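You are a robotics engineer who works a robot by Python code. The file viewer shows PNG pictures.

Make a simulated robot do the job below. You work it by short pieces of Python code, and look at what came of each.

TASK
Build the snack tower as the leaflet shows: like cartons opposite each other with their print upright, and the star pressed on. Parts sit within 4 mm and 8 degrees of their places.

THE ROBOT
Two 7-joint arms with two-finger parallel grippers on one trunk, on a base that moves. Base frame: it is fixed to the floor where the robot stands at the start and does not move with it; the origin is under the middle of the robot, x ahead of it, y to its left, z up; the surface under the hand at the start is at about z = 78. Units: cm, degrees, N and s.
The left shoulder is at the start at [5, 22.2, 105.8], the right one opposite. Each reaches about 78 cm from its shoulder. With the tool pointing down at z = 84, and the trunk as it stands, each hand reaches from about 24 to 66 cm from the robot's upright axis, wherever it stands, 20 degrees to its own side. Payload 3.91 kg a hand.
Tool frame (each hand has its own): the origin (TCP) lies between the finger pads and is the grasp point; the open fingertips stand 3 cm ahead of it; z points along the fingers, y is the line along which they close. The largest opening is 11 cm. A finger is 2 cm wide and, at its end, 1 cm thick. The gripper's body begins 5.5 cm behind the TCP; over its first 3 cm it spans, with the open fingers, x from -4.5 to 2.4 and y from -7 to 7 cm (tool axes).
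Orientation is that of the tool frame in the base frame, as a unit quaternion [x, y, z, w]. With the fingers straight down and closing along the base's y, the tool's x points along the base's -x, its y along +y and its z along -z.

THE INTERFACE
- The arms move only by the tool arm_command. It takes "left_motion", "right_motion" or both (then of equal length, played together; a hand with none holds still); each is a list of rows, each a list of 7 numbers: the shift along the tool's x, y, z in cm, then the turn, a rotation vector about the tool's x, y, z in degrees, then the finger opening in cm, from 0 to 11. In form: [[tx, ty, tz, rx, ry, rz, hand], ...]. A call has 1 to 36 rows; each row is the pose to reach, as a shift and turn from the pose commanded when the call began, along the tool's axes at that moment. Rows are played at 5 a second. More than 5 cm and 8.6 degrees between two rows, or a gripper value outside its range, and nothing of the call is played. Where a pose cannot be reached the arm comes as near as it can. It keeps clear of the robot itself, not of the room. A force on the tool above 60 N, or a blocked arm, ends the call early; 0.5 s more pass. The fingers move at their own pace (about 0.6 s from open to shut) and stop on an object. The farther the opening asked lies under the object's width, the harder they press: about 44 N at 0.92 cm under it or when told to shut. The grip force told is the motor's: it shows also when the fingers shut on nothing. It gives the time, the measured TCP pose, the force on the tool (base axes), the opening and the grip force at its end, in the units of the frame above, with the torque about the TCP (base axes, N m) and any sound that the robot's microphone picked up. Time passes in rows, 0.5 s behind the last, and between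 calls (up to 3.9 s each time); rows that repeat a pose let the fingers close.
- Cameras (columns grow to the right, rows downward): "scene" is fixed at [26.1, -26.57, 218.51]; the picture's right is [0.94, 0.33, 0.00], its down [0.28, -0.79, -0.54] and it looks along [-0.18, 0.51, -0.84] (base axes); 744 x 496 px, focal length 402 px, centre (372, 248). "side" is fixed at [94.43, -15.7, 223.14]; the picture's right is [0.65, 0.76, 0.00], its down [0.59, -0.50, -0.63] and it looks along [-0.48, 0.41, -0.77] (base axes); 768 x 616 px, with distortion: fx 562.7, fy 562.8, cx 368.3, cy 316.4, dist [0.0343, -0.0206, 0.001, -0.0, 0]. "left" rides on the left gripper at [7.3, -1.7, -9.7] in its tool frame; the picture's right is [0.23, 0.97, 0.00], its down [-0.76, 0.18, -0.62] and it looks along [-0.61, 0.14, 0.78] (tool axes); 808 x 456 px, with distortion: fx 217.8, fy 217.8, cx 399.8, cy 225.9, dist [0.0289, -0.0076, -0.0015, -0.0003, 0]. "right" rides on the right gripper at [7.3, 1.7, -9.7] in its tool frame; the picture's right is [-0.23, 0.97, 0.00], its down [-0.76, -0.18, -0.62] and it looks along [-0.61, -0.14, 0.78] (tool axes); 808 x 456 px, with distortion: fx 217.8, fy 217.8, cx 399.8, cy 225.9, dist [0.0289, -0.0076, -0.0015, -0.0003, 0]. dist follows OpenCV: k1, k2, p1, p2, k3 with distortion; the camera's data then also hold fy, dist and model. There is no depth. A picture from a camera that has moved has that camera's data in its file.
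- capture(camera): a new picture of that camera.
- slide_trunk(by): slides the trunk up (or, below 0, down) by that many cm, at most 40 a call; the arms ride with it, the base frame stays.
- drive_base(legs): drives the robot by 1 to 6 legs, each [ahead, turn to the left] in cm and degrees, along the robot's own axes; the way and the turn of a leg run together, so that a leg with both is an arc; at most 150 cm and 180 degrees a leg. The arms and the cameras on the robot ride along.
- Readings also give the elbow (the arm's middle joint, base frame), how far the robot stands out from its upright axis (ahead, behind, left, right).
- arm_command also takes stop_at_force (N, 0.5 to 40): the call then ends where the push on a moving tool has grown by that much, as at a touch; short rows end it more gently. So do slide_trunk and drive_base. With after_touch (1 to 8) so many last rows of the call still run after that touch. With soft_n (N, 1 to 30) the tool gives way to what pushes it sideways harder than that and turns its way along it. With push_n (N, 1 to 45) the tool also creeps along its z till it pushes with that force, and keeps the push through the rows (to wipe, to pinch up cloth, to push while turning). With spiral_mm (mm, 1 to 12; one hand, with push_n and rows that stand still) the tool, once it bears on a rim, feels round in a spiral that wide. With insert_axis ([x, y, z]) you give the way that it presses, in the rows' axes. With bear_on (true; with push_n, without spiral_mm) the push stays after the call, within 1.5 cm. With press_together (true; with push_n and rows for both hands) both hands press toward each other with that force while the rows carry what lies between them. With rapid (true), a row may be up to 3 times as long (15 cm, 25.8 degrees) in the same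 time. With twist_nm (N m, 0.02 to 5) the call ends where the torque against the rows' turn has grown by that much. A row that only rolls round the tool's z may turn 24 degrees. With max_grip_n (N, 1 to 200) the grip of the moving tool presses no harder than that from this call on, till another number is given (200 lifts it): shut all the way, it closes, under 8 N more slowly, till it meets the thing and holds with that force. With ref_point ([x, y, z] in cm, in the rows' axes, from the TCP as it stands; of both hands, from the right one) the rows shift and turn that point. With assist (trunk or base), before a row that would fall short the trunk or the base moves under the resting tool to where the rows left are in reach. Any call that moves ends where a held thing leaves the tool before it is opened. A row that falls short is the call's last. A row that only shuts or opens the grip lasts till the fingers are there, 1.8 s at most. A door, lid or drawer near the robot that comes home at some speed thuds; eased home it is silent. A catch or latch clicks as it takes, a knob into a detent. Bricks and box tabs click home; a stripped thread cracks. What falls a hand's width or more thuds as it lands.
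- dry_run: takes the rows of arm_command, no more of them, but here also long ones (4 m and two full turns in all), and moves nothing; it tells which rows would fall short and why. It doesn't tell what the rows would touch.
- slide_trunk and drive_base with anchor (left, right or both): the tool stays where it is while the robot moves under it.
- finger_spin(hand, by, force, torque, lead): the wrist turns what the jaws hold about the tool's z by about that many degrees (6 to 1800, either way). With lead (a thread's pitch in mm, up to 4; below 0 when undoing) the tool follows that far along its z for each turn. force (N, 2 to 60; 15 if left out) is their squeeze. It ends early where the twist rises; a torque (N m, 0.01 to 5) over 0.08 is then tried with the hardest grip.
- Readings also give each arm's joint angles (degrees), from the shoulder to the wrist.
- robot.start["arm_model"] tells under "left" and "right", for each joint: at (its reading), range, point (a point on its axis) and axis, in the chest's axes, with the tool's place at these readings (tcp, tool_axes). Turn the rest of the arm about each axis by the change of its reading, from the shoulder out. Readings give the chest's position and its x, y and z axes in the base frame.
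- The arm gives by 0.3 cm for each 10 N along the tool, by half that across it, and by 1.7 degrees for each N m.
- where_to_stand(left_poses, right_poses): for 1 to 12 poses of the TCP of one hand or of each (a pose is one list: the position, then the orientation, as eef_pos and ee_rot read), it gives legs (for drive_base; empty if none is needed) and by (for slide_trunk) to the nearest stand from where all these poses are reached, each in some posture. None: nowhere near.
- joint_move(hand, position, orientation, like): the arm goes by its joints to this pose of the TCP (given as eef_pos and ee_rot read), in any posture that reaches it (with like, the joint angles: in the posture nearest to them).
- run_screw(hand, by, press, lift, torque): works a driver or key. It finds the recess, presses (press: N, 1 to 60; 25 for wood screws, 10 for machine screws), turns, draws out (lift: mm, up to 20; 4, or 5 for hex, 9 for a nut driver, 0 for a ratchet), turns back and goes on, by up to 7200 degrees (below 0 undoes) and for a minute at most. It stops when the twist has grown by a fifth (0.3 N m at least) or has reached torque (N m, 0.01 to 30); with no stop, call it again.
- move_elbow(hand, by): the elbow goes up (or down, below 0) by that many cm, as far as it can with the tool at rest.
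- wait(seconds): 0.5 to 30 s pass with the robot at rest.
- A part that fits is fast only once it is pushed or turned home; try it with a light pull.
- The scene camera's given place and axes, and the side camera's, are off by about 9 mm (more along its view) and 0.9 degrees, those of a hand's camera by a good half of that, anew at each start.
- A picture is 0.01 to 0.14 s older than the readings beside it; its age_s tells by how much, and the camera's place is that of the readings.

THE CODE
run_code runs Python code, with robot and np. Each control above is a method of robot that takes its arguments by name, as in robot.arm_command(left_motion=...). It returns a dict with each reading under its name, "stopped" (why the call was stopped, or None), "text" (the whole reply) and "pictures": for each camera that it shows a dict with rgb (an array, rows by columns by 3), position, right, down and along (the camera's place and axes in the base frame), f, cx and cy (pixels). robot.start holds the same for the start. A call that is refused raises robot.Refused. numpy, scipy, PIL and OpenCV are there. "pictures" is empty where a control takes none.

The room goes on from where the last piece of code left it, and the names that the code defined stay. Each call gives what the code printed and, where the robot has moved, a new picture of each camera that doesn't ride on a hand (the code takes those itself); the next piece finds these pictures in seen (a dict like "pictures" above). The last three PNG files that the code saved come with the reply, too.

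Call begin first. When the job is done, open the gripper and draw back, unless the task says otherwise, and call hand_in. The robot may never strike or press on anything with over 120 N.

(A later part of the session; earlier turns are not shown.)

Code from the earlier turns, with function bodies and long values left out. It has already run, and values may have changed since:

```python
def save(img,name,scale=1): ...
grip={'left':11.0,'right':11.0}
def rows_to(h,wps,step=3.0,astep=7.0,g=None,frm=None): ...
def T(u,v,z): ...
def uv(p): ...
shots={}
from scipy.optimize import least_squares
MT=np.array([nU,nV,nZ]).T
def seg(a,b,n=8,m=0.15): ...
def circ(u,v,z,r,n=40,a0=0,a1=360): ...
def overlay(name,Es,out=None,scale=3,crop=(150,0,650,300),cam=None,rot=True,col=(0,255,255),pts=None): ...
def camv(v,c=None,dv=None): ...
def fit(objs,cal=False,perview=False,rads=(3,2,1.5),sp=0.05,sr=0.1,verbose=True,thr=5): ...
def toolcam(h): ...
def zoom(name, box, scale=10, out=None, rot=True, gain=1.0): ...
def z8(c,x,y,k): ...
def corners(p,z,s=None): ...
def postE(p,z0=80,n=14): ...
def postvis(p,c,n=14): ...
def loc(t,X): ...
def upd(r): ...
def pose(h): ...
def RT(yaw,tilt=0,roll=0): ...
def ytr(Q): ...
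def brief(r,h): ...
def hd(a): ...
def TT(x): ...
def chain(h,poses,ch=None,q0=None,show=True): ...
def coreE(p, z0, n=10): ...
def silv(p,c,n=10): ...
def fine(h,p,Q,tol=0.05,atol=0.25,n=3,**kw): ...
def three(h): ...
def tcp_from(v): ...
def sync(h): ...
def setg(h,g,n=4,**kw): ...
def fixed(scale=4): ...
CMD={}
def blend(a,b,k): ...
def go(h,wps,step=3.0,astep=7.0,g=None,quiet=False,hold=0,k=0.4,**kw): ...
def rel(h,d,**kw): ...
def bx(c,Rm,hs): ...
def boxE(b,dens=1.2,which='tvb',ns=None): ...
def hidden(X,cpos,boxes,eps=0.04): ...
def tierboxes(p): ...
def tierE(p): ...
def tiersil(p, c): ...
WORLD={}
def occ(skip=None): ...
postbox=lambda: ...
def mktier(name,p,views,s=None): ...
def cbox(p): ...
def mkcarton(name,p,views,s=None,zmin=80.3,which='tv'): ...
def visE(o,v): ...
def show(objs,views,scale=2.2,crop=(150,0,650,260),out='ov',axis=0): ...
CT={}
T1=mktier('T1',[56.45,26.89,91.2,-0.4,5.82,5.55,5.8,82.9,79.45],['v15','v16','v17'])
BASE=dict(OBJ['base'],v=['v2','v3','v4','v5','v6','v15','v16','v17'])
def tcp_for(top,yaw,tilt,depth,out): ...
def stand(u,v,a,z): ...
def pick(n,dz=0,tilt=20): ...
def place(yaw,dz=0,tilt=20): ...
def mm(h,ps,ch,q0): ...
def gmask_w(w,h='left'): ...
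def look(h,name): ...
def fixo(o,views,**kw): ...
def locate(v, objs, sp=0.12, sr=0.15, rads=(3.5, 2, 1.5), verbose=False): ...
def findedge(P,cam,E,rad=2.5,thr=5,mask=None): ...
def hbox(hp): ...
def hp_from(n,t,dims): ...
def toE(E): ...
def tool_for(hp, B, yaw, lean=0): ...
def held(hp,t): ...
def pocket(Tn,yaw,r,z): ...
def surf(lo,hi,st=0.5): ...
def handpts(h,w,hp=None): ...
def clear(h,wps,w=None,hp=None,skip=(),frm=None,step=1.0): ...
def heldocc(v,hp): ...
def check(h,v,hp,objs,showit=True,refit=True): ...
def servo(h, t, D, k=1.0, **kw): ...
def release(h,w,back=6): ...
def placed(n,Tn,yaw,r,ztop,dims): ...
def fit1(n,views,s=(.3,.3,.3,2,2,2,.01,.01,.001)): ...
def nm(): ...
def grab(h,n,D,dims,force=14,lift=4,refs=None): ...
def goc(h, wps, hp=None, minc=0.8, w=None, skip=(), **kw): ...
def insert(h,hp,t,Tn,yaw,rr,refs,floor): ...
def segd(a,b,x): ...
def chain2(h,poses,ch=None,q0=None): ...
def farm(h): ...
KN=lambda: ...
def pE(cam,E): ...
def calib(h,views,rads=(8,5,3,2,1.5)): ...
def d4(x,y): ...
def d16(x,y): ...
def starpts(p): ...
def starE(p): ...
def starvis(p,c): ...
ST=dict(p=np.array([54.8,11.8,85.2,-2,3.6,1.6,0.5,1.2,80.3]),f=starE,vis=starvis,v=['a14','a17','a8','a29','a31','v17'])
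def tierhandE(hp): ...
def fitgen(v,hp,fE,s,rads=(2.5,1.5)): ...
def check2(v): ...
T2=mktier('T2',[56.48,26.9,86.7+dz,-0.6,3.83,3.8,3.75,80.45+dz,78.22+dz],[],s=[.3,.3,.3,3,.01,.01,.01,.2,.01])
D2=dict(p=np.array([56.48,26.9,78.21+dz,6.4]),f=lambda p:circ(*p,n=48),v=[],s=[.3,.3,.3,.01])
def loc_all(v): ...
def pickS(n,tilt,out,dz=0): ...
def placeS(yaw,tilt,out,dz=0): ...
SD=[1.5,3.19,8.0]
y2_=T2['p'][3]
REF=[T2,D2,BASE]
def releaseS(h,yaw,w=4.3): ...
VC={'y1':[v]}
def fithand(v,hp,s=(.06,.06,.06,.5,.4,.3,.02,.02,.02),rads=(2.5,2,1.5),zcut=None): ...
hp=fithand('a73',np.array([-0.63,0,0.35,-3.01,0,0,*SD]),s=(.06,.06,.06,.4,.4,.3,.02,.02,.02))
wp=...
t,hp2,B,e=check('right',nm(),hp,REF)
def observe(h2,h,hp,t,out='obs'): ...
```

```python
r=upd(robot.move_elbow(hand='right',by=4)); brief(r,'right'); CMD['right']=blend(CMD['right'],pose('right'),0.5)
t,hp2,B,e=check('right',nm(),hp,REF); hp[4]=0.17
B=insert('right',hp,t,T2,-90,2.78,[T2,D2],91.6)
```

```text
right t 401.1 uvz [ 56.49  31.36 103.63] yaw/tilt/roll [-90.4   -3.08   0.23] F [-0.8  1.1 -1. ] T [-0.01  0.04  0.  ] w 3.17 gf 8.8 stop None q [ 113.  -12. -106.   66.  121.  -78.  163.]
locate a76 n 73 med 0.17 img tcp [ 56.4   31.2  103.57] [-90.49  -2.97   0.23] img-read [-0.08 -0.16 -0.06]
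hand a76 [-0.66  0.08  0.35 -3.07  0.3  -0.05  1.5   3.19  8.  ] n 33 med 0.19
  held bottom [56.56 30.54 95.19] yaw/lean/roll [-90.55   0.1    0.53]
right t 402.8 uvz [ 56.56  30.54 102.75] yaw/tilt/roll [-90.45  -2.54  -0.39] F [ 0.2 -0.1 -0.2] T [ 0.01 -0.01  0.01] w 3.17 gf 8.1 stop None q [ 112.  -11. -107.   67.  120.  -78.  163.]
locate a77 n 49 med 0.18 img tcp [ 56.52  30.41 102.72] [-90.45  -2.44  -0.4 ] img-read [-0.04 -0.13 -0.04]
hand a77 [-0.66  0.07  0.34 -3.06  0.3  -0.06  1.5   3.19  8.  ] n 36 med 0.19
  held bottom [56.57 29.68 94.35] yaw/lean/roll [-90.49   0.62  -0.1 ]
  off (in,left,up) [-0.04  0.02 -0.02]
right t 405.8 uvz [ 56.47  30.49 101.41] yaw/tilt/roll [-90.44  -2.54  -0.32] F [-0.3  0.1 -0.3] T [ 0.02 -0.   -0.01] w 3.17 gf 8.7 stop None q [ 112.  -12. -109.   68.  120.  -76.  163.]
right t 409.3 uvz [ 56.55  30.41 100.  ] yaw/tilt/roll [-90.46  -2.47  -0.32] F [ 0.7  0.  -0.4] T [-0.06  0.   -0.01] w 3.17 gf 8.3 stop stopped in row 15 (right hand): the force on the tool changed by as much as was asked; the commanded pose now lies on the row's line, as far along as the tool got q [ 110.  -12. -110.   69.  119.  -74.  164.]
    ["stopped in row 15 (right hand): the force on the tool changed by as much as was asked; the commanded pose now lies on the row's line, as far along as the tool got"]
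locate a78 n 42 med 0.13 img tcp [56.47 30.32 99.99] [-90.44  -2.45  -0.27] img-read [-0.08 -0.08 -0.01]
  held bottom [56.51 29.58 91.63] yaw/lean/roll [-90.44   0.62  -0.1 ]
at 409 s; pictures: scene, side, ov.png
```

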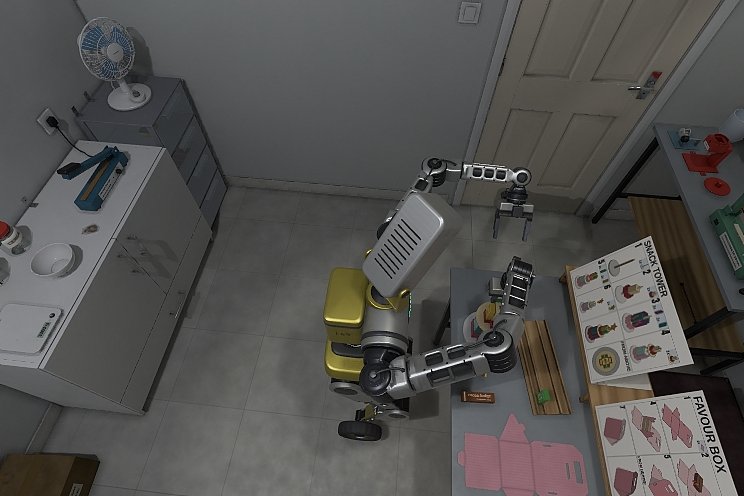

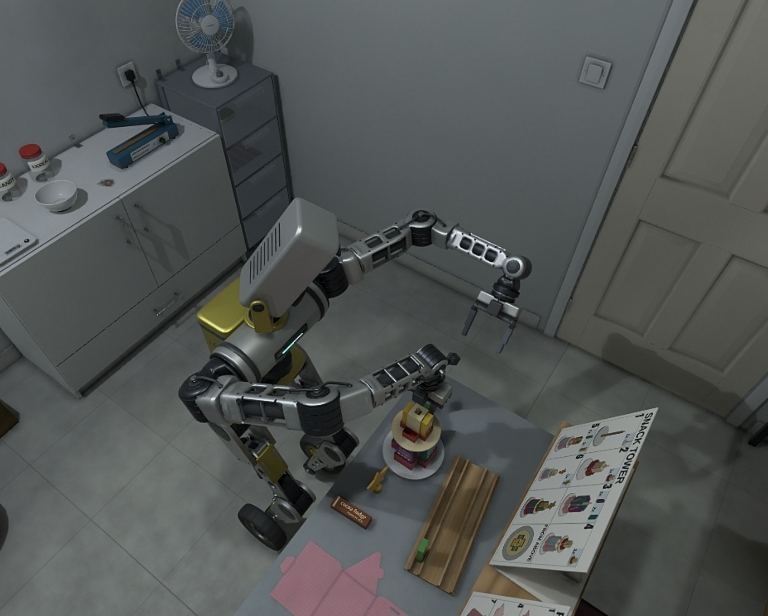

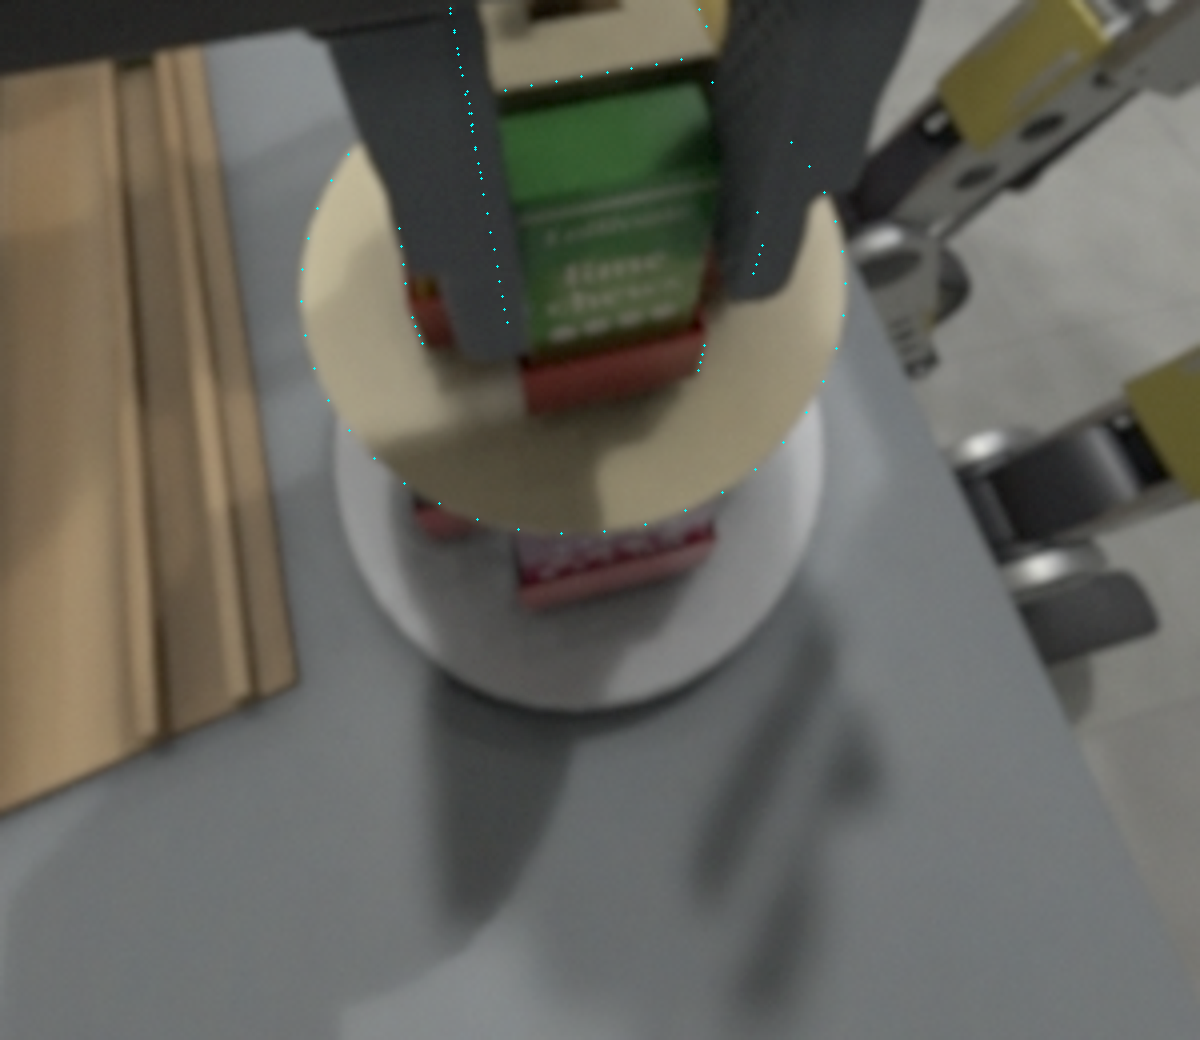

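```python
r=releaseS('right',-90)
placed('g1',T2,-90,2.79,99.62,SD)
v=nm();look('right',v);locate(v,[T2,D2,BASE]);VC['g1']=[v]
overlay(v,[visE(o,v) for o in[T2,CT['y1'],CT['y2'],CT['g1']]],cam=camv(v),scale=5,crop=(300,60,500,260),out='pl')
p,Q=pickS('g2',8,.5)
r=goc('right',[(T(60,24,108.5),RT(-60,0)),(T(69,9,103),Q),(p+[0,0,4.2],Q)],g=4.6,minc=0.9,w=4.6)
hp=grab('right','g2',(p,Q),SD,force=13,refs=[BASE])
```

```text
right t 410.4 uvz [ 56.54  30.49 100.02] yaw/tilt/roll [-90.47  -2.47  -0.24] F [ 0.1 -0.2 -0.6] T [ 0.    0.   -0.02] w 4.28 gf 0.1 stop None q [ 110.  -12. -110.   68.  119.  -74.  164.]
right t 413.7 uvz [ 56.54  31.77 106.92] yaw/tilt/roll [-90.46  -2.49  -0.29] F [-0.   0.8 -0.3] T [ 0.02 -0.03  0.02] w 4.28 gf 0.1 stop None q [ 115.  -14. -104.   61.  122.  -84.  161.]
locate a79 n 112 med 0.2 img tcp [ 56.5   31.71 106.89] [-90.44  -2.5   -0.29] img-read [-0.05 -0.06 -0.03]
near (<2cm): {('fing', 'g2'): (1.72, '41/41')}
right t 419.2 uvz [71.94  4.46 91.25] yaw/tilt/roll [7.42 7.98 0.11] F [ 0.3  0.1 -0.3] T [-0.02 -0.01 -0.02] w 4.58 gf 0.1 stop None q [  94.   22. -108.   68.   94.  -70.   39.]
locate a80 n 39 med 0.16 img tcp [72.08  4.42 91.33] [7.49 8.   0.03] img-read [ 0.14 -0.04  0.07]
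  aim error [ 0.23 -0.1   4.22]
right t 421.4 uvz [71.59  4.54 86.9 ] yaw/tilt/roll [7.37 8.02 0.08] F [-0.4 -0.8  0.6] T [0.03 0.02 0.  ] w 4.58 gf 0.1 stop None q [  90.   21. -110.   68.   93.  -65.   40.]
locate a81 n 41 med 0.35 img tcp [71.52  4.5  86.96] [7.44 8.04 0.04] img-read [-0.07 -0.04  0.06]
  at grasp, error [-0.33 -0.01 -0.15]
right t 423.8 uvz [71.59  4.54 86.91] yaw/tilt/roll [7.36 8.03 0.09] F [ 0.  -0.2  0.4] T [-0.01  0.01  0.02] w 3.16 gf 12.8 stop None q [  90.   21. -110.   68.   93.  -65.   40.]
right t 426.0 uvz [71.71  4.6  91.25] yaw/tilt/roll [7.39 8.05 0.12] F [-0.7 -0.2  0.1] T [ 0.02 -0.03  0.05] w 3.16 gf 12.2 stop None q [  96.   22. -110.   70.   96.  -69.   39.]
  prior [-1.21  0.    0.4   8.04  0.    0.    1.5   3.19  8.  ]
hand a82 [-1.21  0.08  0.47  7.71 -0.19 -0.02  1.49  3.18  8.  ] n 38 med 0.14
at 426 s; pictures: scene, side, pl.png, ov.png
```

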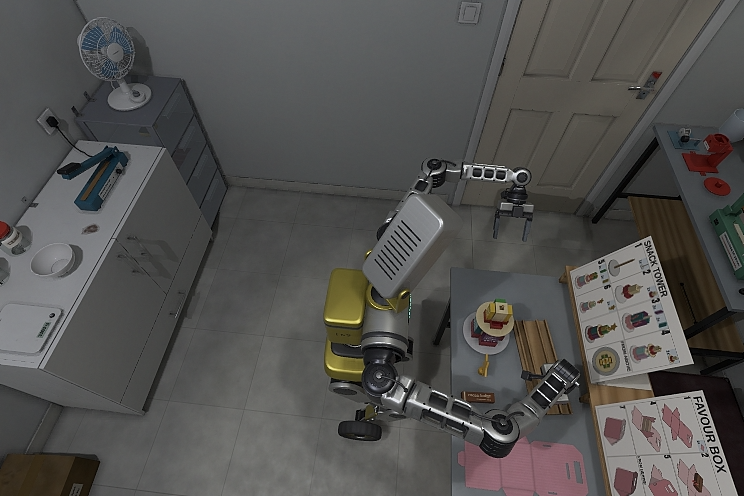

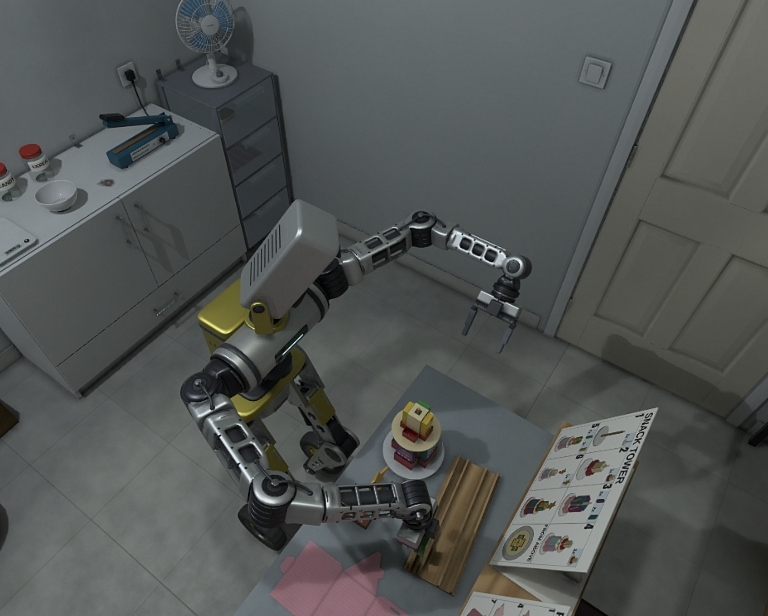

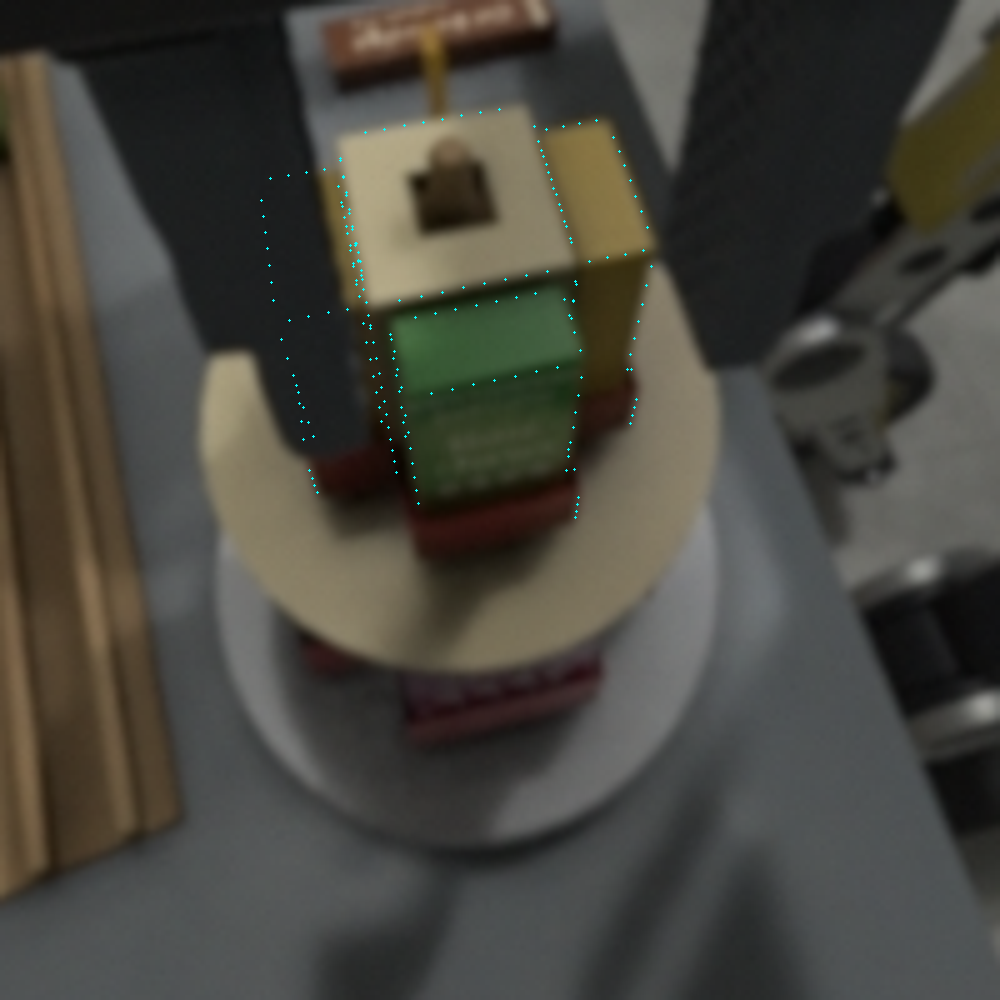

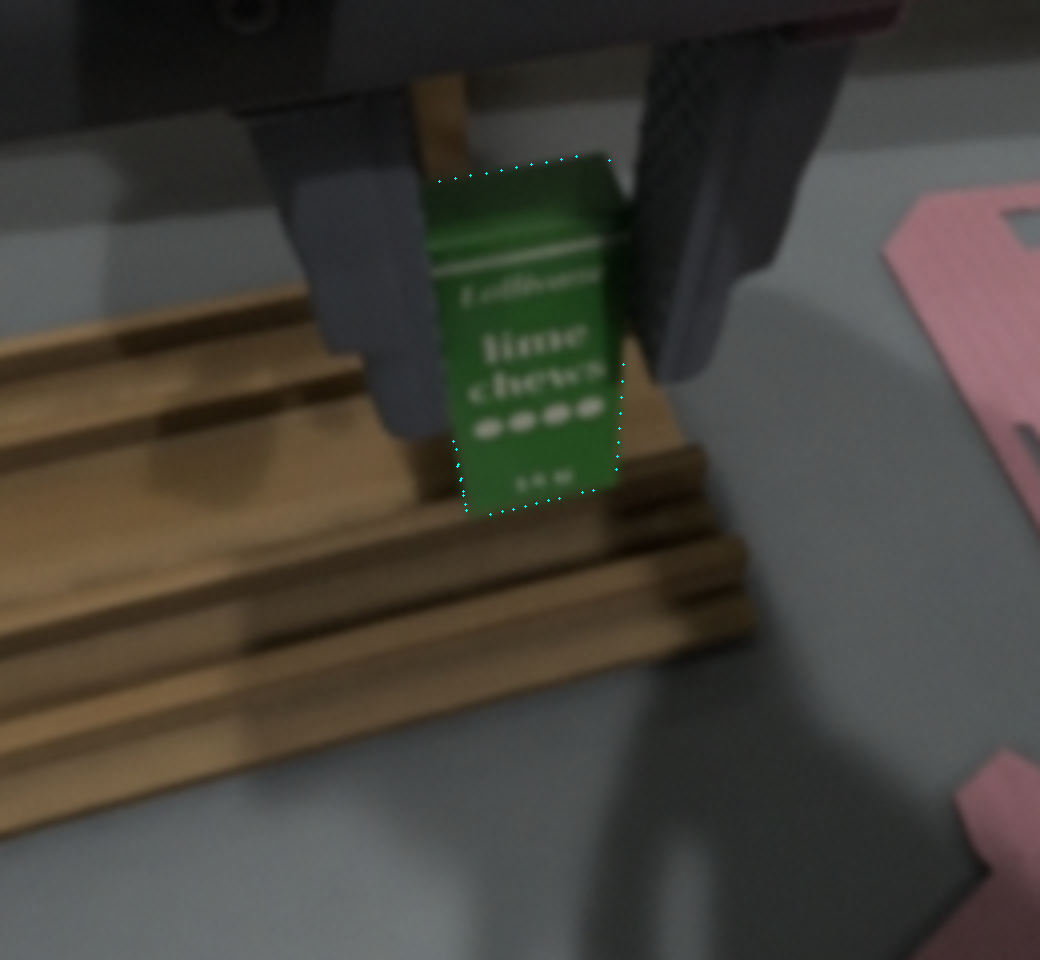

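```python
wp=[tool_for(hp,[72.8,4.7,94],7.5),tool_for(hp,[63,15,96],55),tool_for(hp,[56.5,20.5,96],90),tool_for(hp,pocket(T2,90,3.8,95.2),y2_+90)]
r=goc('right',wp,hp=hp,step=2)
t,hp2,B,e=check('right',nm(),hp,REF); print(pocket(T2,90,3.8,95.2))
assert np.linalg.norm(B-pocket(T2,90,3.8,95.2))<0.5 and abs(hp2[3]-hp[3])<0.8
B=insert('right',hp,t,T2,90,2.78,[T2,D2],91.6)
```

```text
near (<2cm): {('held', 'T2'): (1.13, '38/38'), ('fing', 'T2'): (1.83, '38/38'), ('held', 'y1'): (1.53, '38/38'), ('held', 'y2'): (1.53, '38/38')}
right t 431.8 uvz [ 56.71  21.84 103.46] yaw/tilt/roll [89.49  7.61  0.3 ] F [-0.   0.7 -0.4] T [0.01 0.02 0.01] w 3.16 gf 12.7 stop None q [104.  11. -94.  88. 106. -82. -12.]
locate a83 n 90 med 0.19 img tcp [ 56.7   21.92 103.49] [89.37  7.79  0.39] img-read [-0.02  0.08  0.03]
hand a83 [-1.21  0.08  0.47  7.68 -0.04 -0.09  1.49  3.18  8.  ] n 38 med 0.21
  held bottom [56.58 23.2  95.2 ] yaw/lean/roll [89.34  0.11  0.35]
[56.48 23.06 95.2 ]
right t 433.6 uvz [ 56.52  22.53 102.61] yaw/tilt/roll [89.6   8.17 -0.21] F [-0.3  0.2  0.1] T [ 0.    0.01 -0.01] w 3.16 gf 13.3 stop None q [104.  10. -95.  89. 105. -80. -12.]
locate a84 n 57 med 0.21 img tcp [ 56.49  22.63 102.64] [89.49  8.3  -0.1 ] img-read [-0.03  0.1   0.03]
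hand a84 [-1.21  0.07  0.47  7.9  -0.15 -0.05  1.49  3.18  8.  ] n 36 med 0.23
  held bottom [56.47 23.95 94.36] yaw/lean/roll [89.43  0.4  -0.24]
  off (in,left,up) [-0.14  0.03 -0.01]
right t 434.6 uvz [ 56.45  22.7  102.56] yaw/tilt/roll [89.54  8.16  0.4 ] F [ 0.4 -0.9 -0.2] T [-0.   -0.01  0.02] w 3.16 gf 13.0 stop None q [104.  10. -94.  88. 106. -80. -12.]
locate a85 n 57 med 0.2 img tcp [ 56.52  22.75 102.63] [89.53  8.17  0.42] img-read [0.07 0.06 0.06]
hand a85 [-1.21  0.07  0.46  7.89 -0.14 -0.05  1.49  3.18  8.  ] n 36 med 0.19
  held bottom [56.41 24.06 94.34] yaw/lean/roll [89.54  0.28  0.27]
  off (in,left,up) [-0.02  0.08 -0.02]
right t 435.6 uvz [ 56.58  22.71 102.61] yaw/tilt/roll [89.58  8.16  0.42] F [-0.2 -0.7 -0.8] T [-0.01 -0.02 -0.02] w 3.16 gf 12.5 stop None q [104.  10. -94.  88. 106. -80. -12.]
locate a86 n 64 med 0.26 img tcp [ 56.6   22.74 102.63] [89.6   8.22  0.41] img-read [0.02 0.04 0.01]
hand a86 [-1.21  0.08  0.46  7.92 -0.11 -0.05  1.49  3.18  8.  ] n 38 med 0.24
  held bottom [56.49 24.05 94.35] yaw/lean/roll [89.6  0.3  0.3]
  off (in,left,up) [-0.03  0.   -0.02]
right t 438.6 uvz [ 56.54  22.74 101.49] yaw/tilt/roll [89.5   8.13  0.39] F [-1.1 -1.  -0.5] T [-0.01 -0.02  0.02] w 3.16 gf 13.0 stop None q [102.  10. -95.  88. 104. -80. -12.]
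right t 442.2 uvz [56.61 22.67 99.82] yaw/tilt/roll [89.54  8.13  0.38] F [-0.1 -0.5  0.6] T [-0.   -0.01 -0.03] w 3.16 gf 12.3 stop stopped in row 15 (right hand): the force on the tool changed by as much as was asked; the commanded pose now lies on the row's line, as far along as the tool got q [101.  10. -96.  89. 103. -78. -12.]
    ["stopped in row 15 (right hand): the force on the tool changed by as much as was asked; the commanded pose now lies on the row's line, as far along as the tool got"]
locate a87 n 53 med 0.21 img tcp [56.63 22.74 99.87] [89.44  8.22  0.36] img-read [0.02 0.07 0.05]
  held bottom [56.54 24.08 91.57] yaw/lean/roll [89.47  0.51  0.16]
at 442 s; pictures: scene, side, ov.png
```

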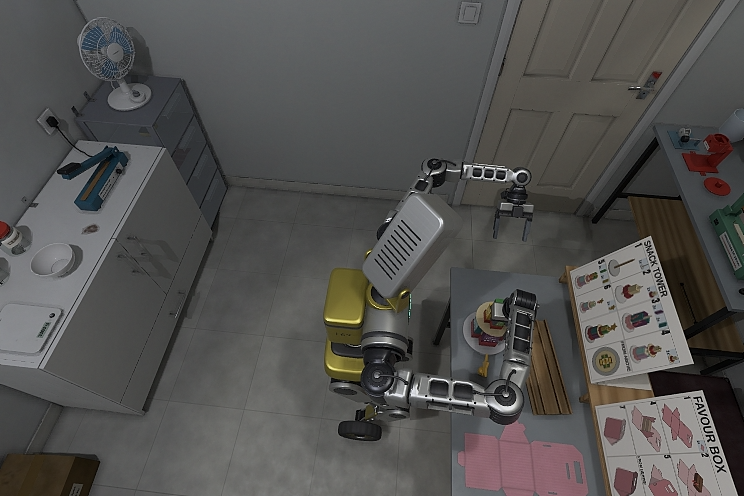

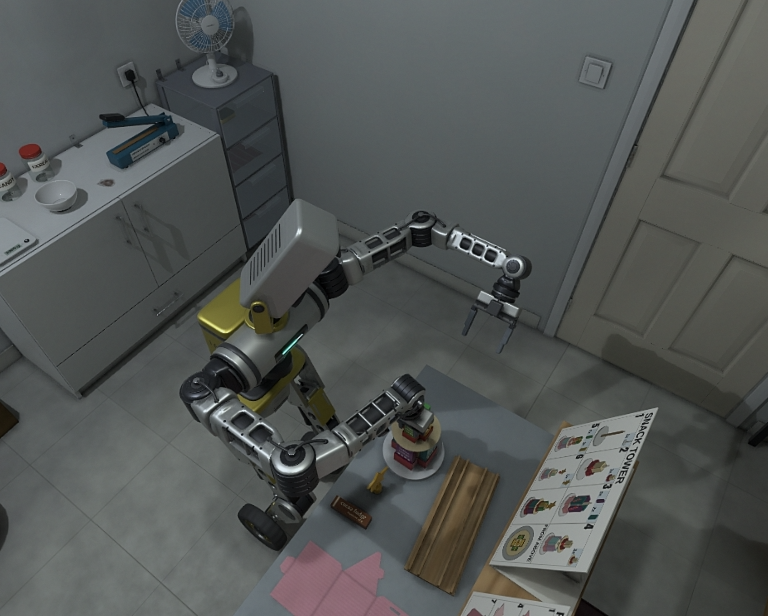

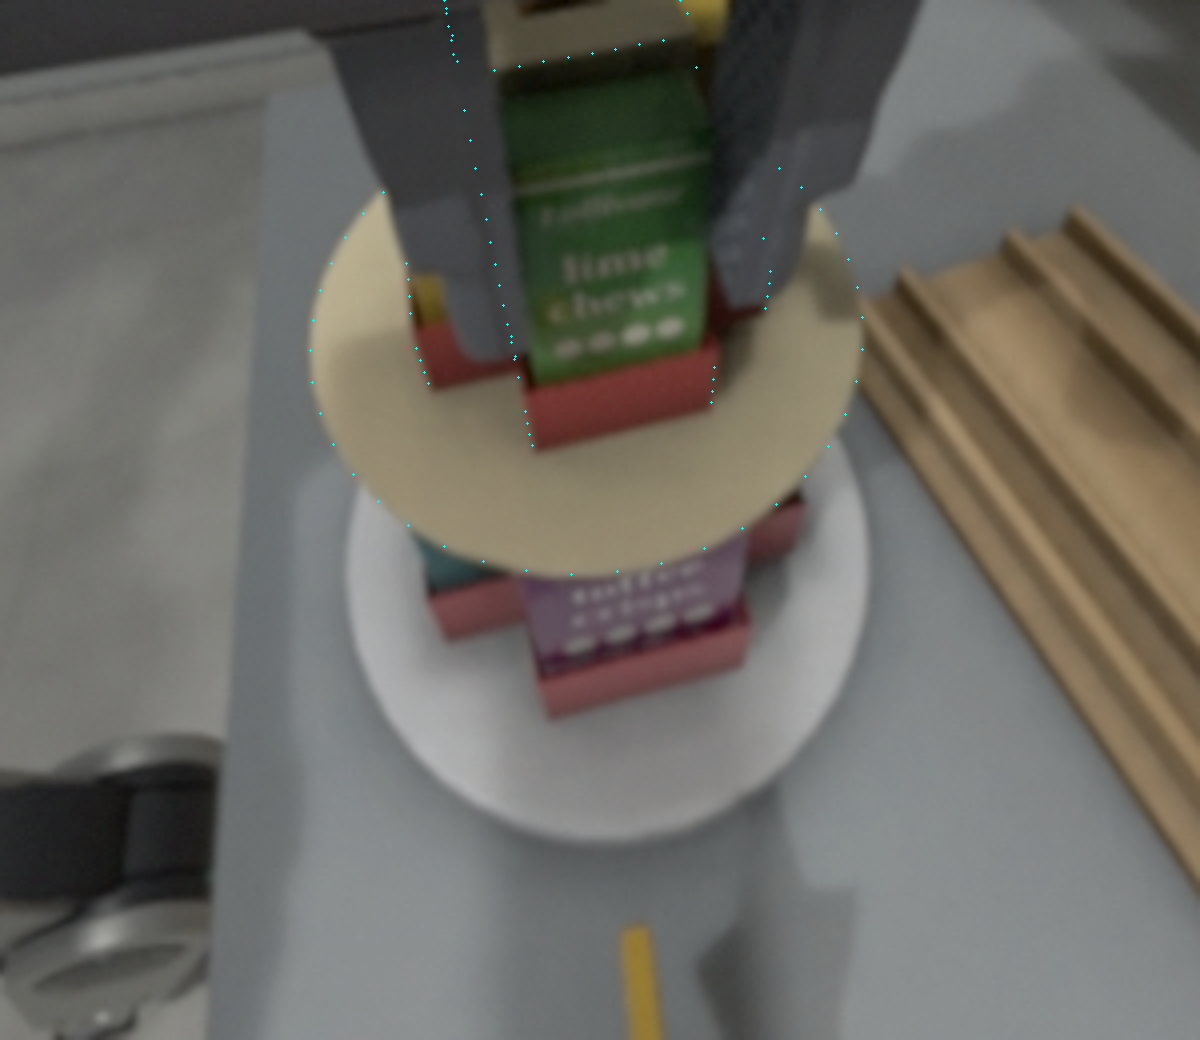

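```python
r=releaseS('right',90)
placed('g2',T2,90,2.79,99.62,SD)
v=nm();look('right',v);locate(v,[T2,D2,BASE]);VC['g2']=[v]
a=overlay(v,[visE(o,v) for o in[T2,CT['y1'],CT['y2'],CT['g1'],CT['g2']]],cam=camv(v),scale=4,crop=(300,50,500,270),out=False)
sp=ST['p']; ys=sp[3]+90
p=T(sp[0],sp[1],85.6); Q=RT(ys,0)
r=goc('right',[(T(54.5,12,104),Q),(p+[0,0,7.2],Q)],g=3.0,w=3.0,minc=0.9)
v=nm();look('right',v);t=locate(v,[T1,BASE,D2,CT['pu2'],ST]); print(uv(t[0]-p))
b=overlay(v,[visE(o,v) for o in[ST,BASE]],cam=camv(v),scale=4,crop=(300,50,500,270),out=False)
save(np.hstack([a,b]),'ov.png'); clear('right',[(p,Q)])
```

```text
right t 443.3 uvz [56.62 22.68 99.82] yaw/tilt/roll [89.54  8.13  0.38] F [-0.9 -0.6 -1. ] T [-0.02 -0.03 -0.03] w 4.28 gf 0.1 stop None q [101.  10. -96.  89. 103. -78. -12.]
right t 446.5 uvz [ 56.55  21.57 106.9 ] yaw/tilt/roll [89.58  8.2   0.29] F [-0.7 -0.3  0.2] T [0. 0. 0.] w 4.28 gf 0.0 stop None q [106.  11. -90.  87. 108. -86. -13.]
locate a88 n 138 med 0.2 img tcp [ 56.53  21.58 106.88] [89.45  8.26  0.35] img-read [-0.02  0.   -0.01]
near (<2cm): {('fing', 'star'): (1.7, '23/23')}
right t 449.0 uvz [54.36 12.43 92.67] yaw/tilt/roll [83.46  0.19 -0.16] F [ 0.9 -0.4  0.2] T [ 0.05 -0.02  0.  ] w 3.01 gf 0.0 stop None q [  97.   24. -105.  105.   93.  -77.   -3.]
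locate a89 n 47 med 0.26 img tcp [54.29 12.46 92.67] [83.54  0.26 -0.19] img-read [-0.06  0.03  0.  ]
[-0.06 -0.01  7.07]
near (<2cm): {('fing', 'star'): (1.2, '2/8')}
at 449 s; pictures: scene, side, ov.png
```

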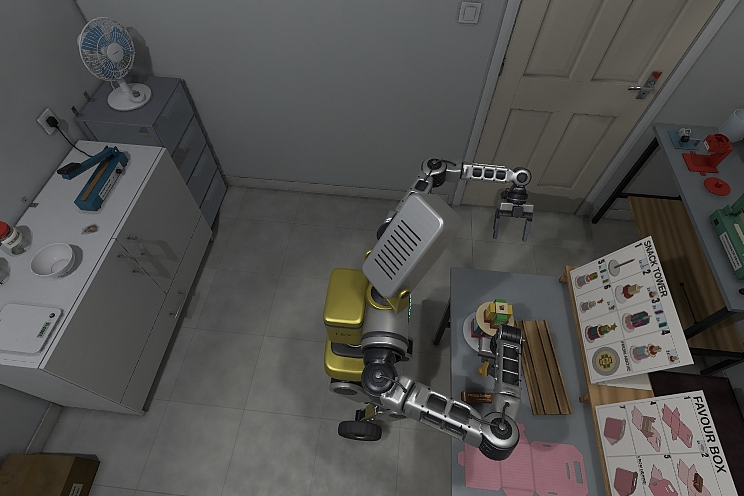

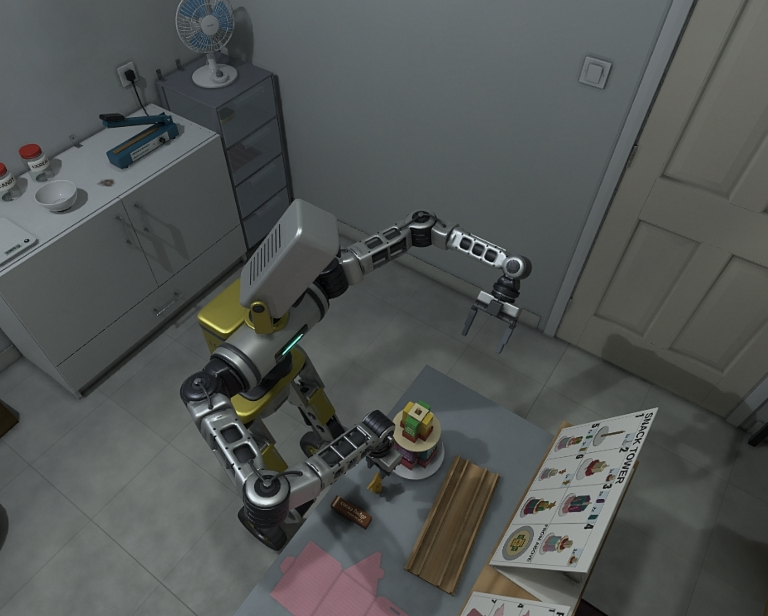

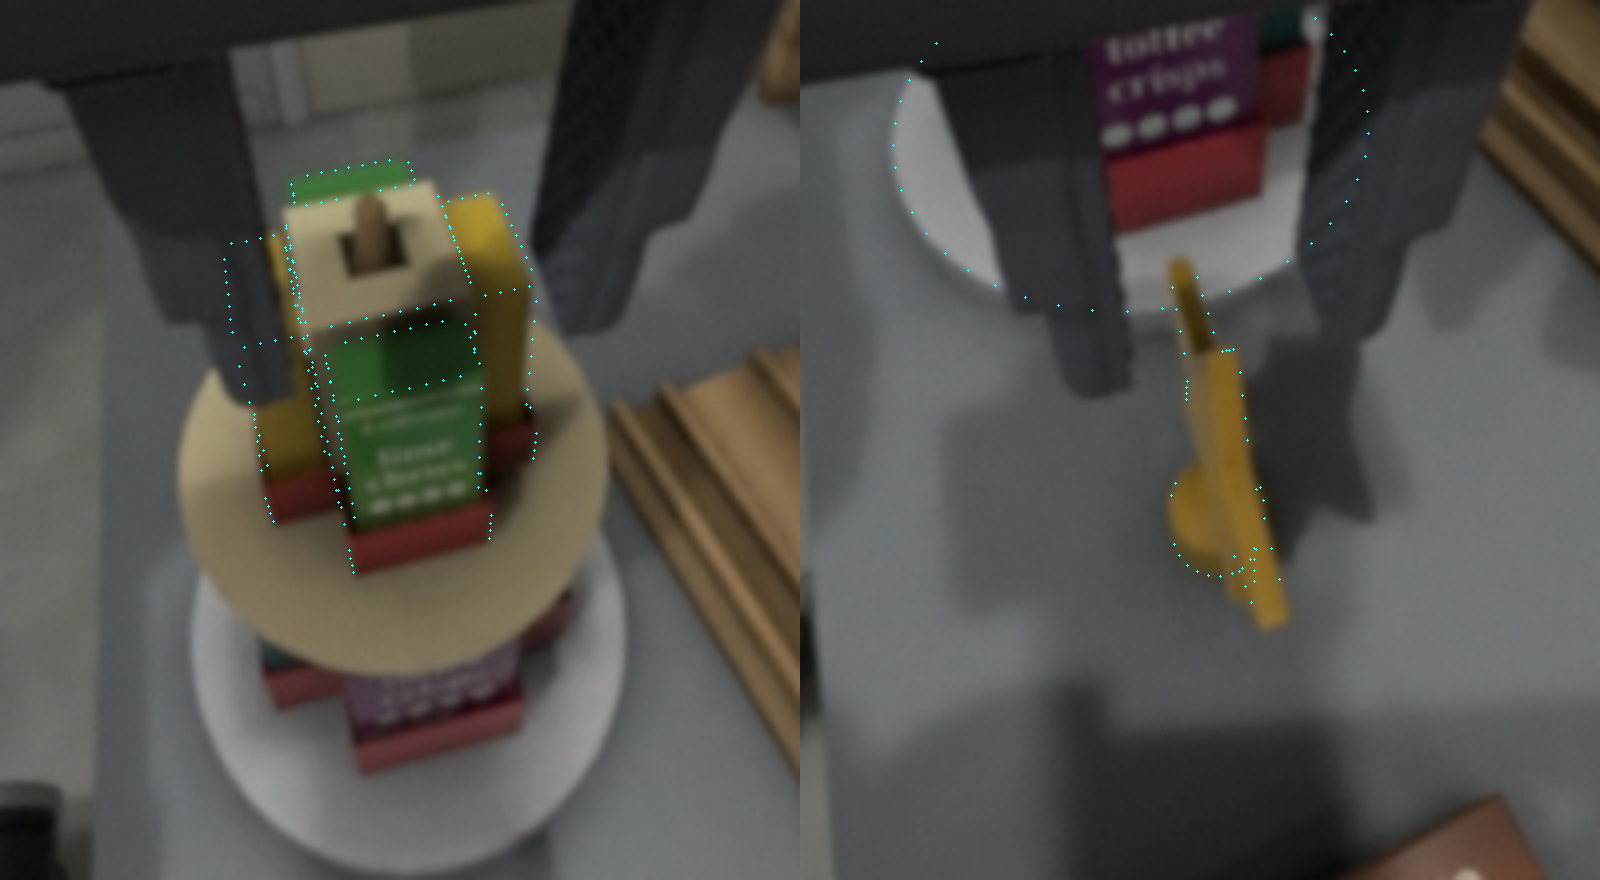

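```python
p=T(sp[0],sp[1],85.8)
r=servo('right',t,(p,Q),step=0.6,stop_at_force=3,hold=2); assert not r['stopped']
va=nm();look('right',va);t=locate(va,[T1,BASE,CT['pu2'],ST]); print('err',uv(t[0]-p))
if abs(uv(t[0]-p)[0])>0.12:
    r=servo('right',t,blend(t,(p,Q),0.8),step=0.2,hold=3); va=nm();look('right',va);t=locate(va,[T1,BASE,CT['pu2'],ST]); print('err',uv(t[0]-p))
x=t[1].inv().apply(T(sp[0],sp[1],88.13)-t[0]); hp=np.array([x[0],0,x[2],ytr(t[1])[1],0,0,8,2.4,88.13-77.98]); print(x,hp)
grip['right']=0
r=upd(robot.arm_command(right_motion=[[0,0,0,0,0,0,w] for w in(2.4,1.8,1.4,1.1,0.8,0.5,0.2,0,0,0,0,0)],max_grip_n=40)); brief(r,'right')
r=rel('right',[0,0,3],step=0.6,hold=2,stop_at_force=5)
vb=nm();look('right',vb)
save(np.hstack([overlay(v,[],out=False,scale=5,crop=(330,80,490,260)) for v in(va,vb)]),'ov.png')
```

```text
right t 452.8 uvz [54.37 12.44 86.01] yaw/tilt/roll [83.41 -0.23  0.21] F [ 0.7 -0.7  0. ] T [0.   0.01 0.01] w 3.01 gf 0.0 stop None q [  89.   22. -109.  102.   86.  -72.   -3.]
locate a90 n 37 med 0.23 img tcp [54.33 12.57 85.99] [83.44 -0.13  0.26] img-read [-0.05  0.13 -0.01]
err [-0.03  0.1   0.19]
[ 0.1  -0.03 -2.14] [ 0.1   0.   -2.14 -0.13  0.    0.    8.    2.4  10.15]
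right t 455.6 uvz [54.37 12.45 86.02] yaw/tilt/roll [83.41 -0.2   0.21] F [-1.3 -0.4 -0.2] T [-0.   -0.02 -0.01] w 0.51 gf 44.1 stop None q [  89.   22. -109.  102.   86.  -72.   -3.]
right t 457.4 uvz [54.41 12.48 89.05] yaw/tilt/roll [83.41 -0.16  0.19] F [-0.4  0.5 -0.2] T [0.02 0.   0.02] w 0.51 gf 43.9 stop None q [  92.   22. -107.  103.   88.  -74.   -3.]
at 457 s; pictures: scene, side, ov.png
```

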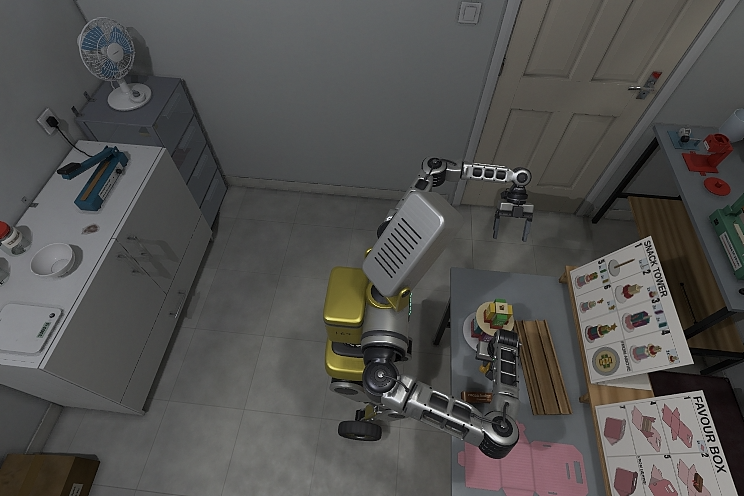

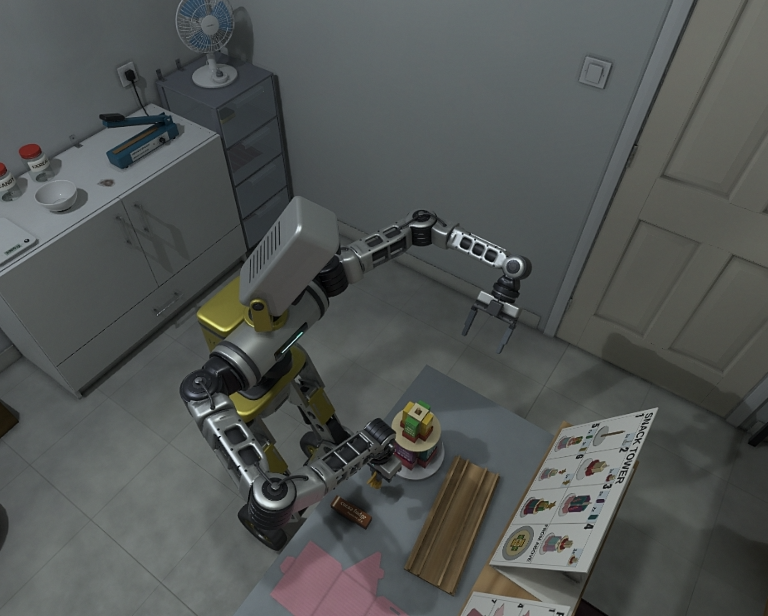

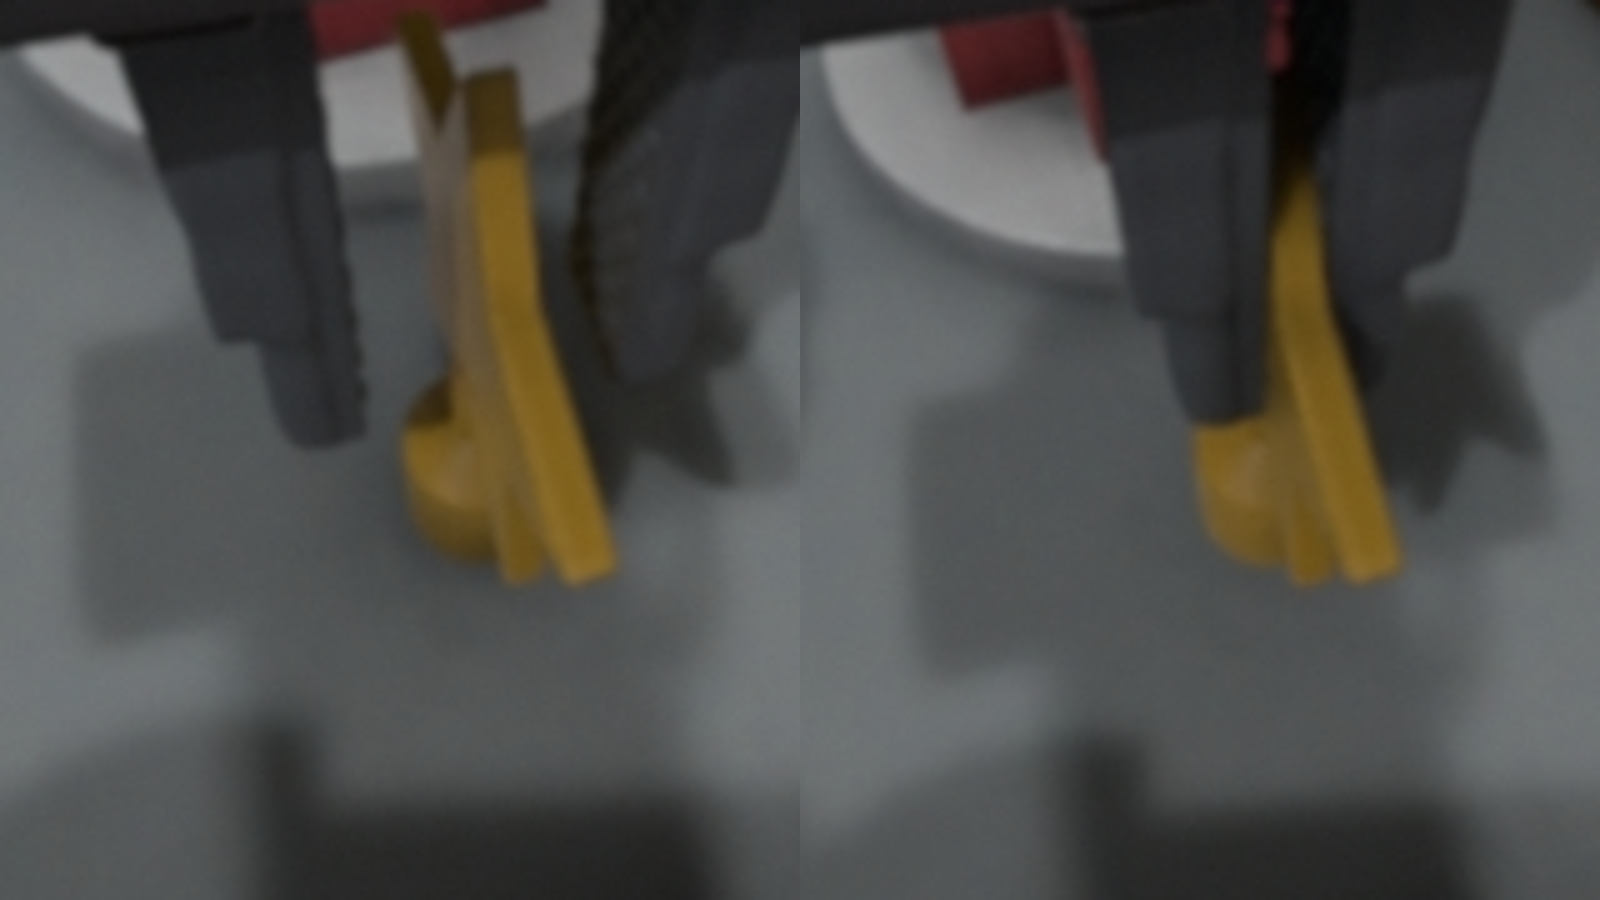

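```python
del WORLD['star']
yst=90+T2['p'][3]
PIN=np.array([56.46,26.9])
wp=[tool_for(hp,[54.4,12.5,104],ys),tool_for(hp,[*PIN,104],yst),tool_for(hp,[*PIN,102.8],yst)]
r=goc('right',wp,hp=hp,step=2)
vr=nm();look('right',vr);tR=locate(vr,[T2,D2,BASE]+[CT[k] for k in('y1','y2','g1','g2')]); print(held(hp,tR))
def lview(yaw,dist=11,z=101.5,tilt=55): return (TT(np.array([*PIN,z])-hd(yaw)*dist),RT(yaw,tilt))
chain2('left',[lview(-115),lview(-90),lview(-60)])
LV=[]
for ya_ in(-115,-60):
    r=goc('left',[lview(ya_)] if ya_==-115 else [lview(-90),lview(ya_)],minc=1.9)
    v=nm();look('left',v);locate(v,[T2,D2,BASE,T1]+[CT[k] for k in('y1','y2','g1','pu1','te1','te2')]);LV.append(v)
def pinE(p): return np.vstack([circ(p[0],p[1],101.7,p[2],16),circ(p[0],p[1],100.5,p[2],16)])
def sockshow(views,t,out='ov'):
    B,_=held(hp,t); ims=[]
    for v in views:
        c=pE(camv(v),np.array([[*PIN,102.]]))[0].astype(int)
        ims.append(overlay(v,[circ(B[0],B[1],B[2],1.18,20),circ(B[0],B[1],B[2]+2.04,1.18,20),pinE([*PIN,.35])[::2]],cam=camv(v),scale=9,crop=(c[0]-42,c[1]-45,c[0]+42,c[1]+45),out=False))
    save(255*(np.hstack(ims)/255)**0.7,out+'.png')
sockshow(LV,tR)
```

```text
near (<2cm): {('held', 'post'): (1.0, '41/41')}
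right t 462.9 uvz [ 56.42  26.94 110.88] yaw/tilt/roll [89.72 -0.26 -0.02] F [0.1 0.9 0.4] T [ 0.    0.   -0.01] w 0.51 gf 43.8 stop None q [111.  -5. -90.  68. 110. -96. -15.]
locate a92 n 229 med 0.27 img tcp [ 56.43  26.99 111.01] [89.63 -0.18  0.04] img-read [0.02 0.05 0.13]
(array([ 56.43,  26.88, 103.  ]), array([89.63, -0.06,  0.04]))
   [ 61.1  36.9 101.5] [-115.   55.    0.] q [ 79.  48. -78.  73. 137. -92. -90.] marg 22.9 elb [ 40.  61. 112.] forearm-tip 28.4
   [ 56.5  37.9 101.5] [-90.  55.   0.] q [ 63.  69. -63. 103. 131. -67. -68.] marg 33.3 elb [ 31.  67. 111.] forearm-tip 28.5
   [ 51.   36.4 101.5] [-60.  55.   0.] q [ 59.  89. -67. 135. 105. -33. -26.] marg 8.6 elb [ 22.  69. 115.] forearm-tip 28.5
near (<2cm): {}
left t 464.7 uvz [ 60.96  36.75 101.68] yaw/tilt/roll [-114.91   54.9     0.13] F [ 0.9 -0.6  0.8] T [ 0.02  0.03 -0.01] w 9.01 gf 0.1 stop None q [ 90.  49. -96.  73. 147. -87. -95.]
locate a93 n 228 med 0.28 img tcp [ 60.99  36.83 101.71] [-114.41   55.     -0.5 ] img-read [0.02 0.08 0.03]
near (<2cm): {}
left t 467.4 uvz [ 50.98  36.51 101.44] yaw/tilt/roll [-59.98  54.92   0.29] F [1.1 0.2 0. ] T [ 0.    0.01 -0.02] w 9.01 gf 0.0 stop None q [  92.   89. -100.  135.  105.  -32.  -26.]
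locate a94 n 220 med 0.27 img tcp [ 50.91  36.61 101.48] [-59.61  55.08  -0.22] img-read [-0.07  0.1   0.04]
at 467 s; pictures: scene, side, ov.png
```

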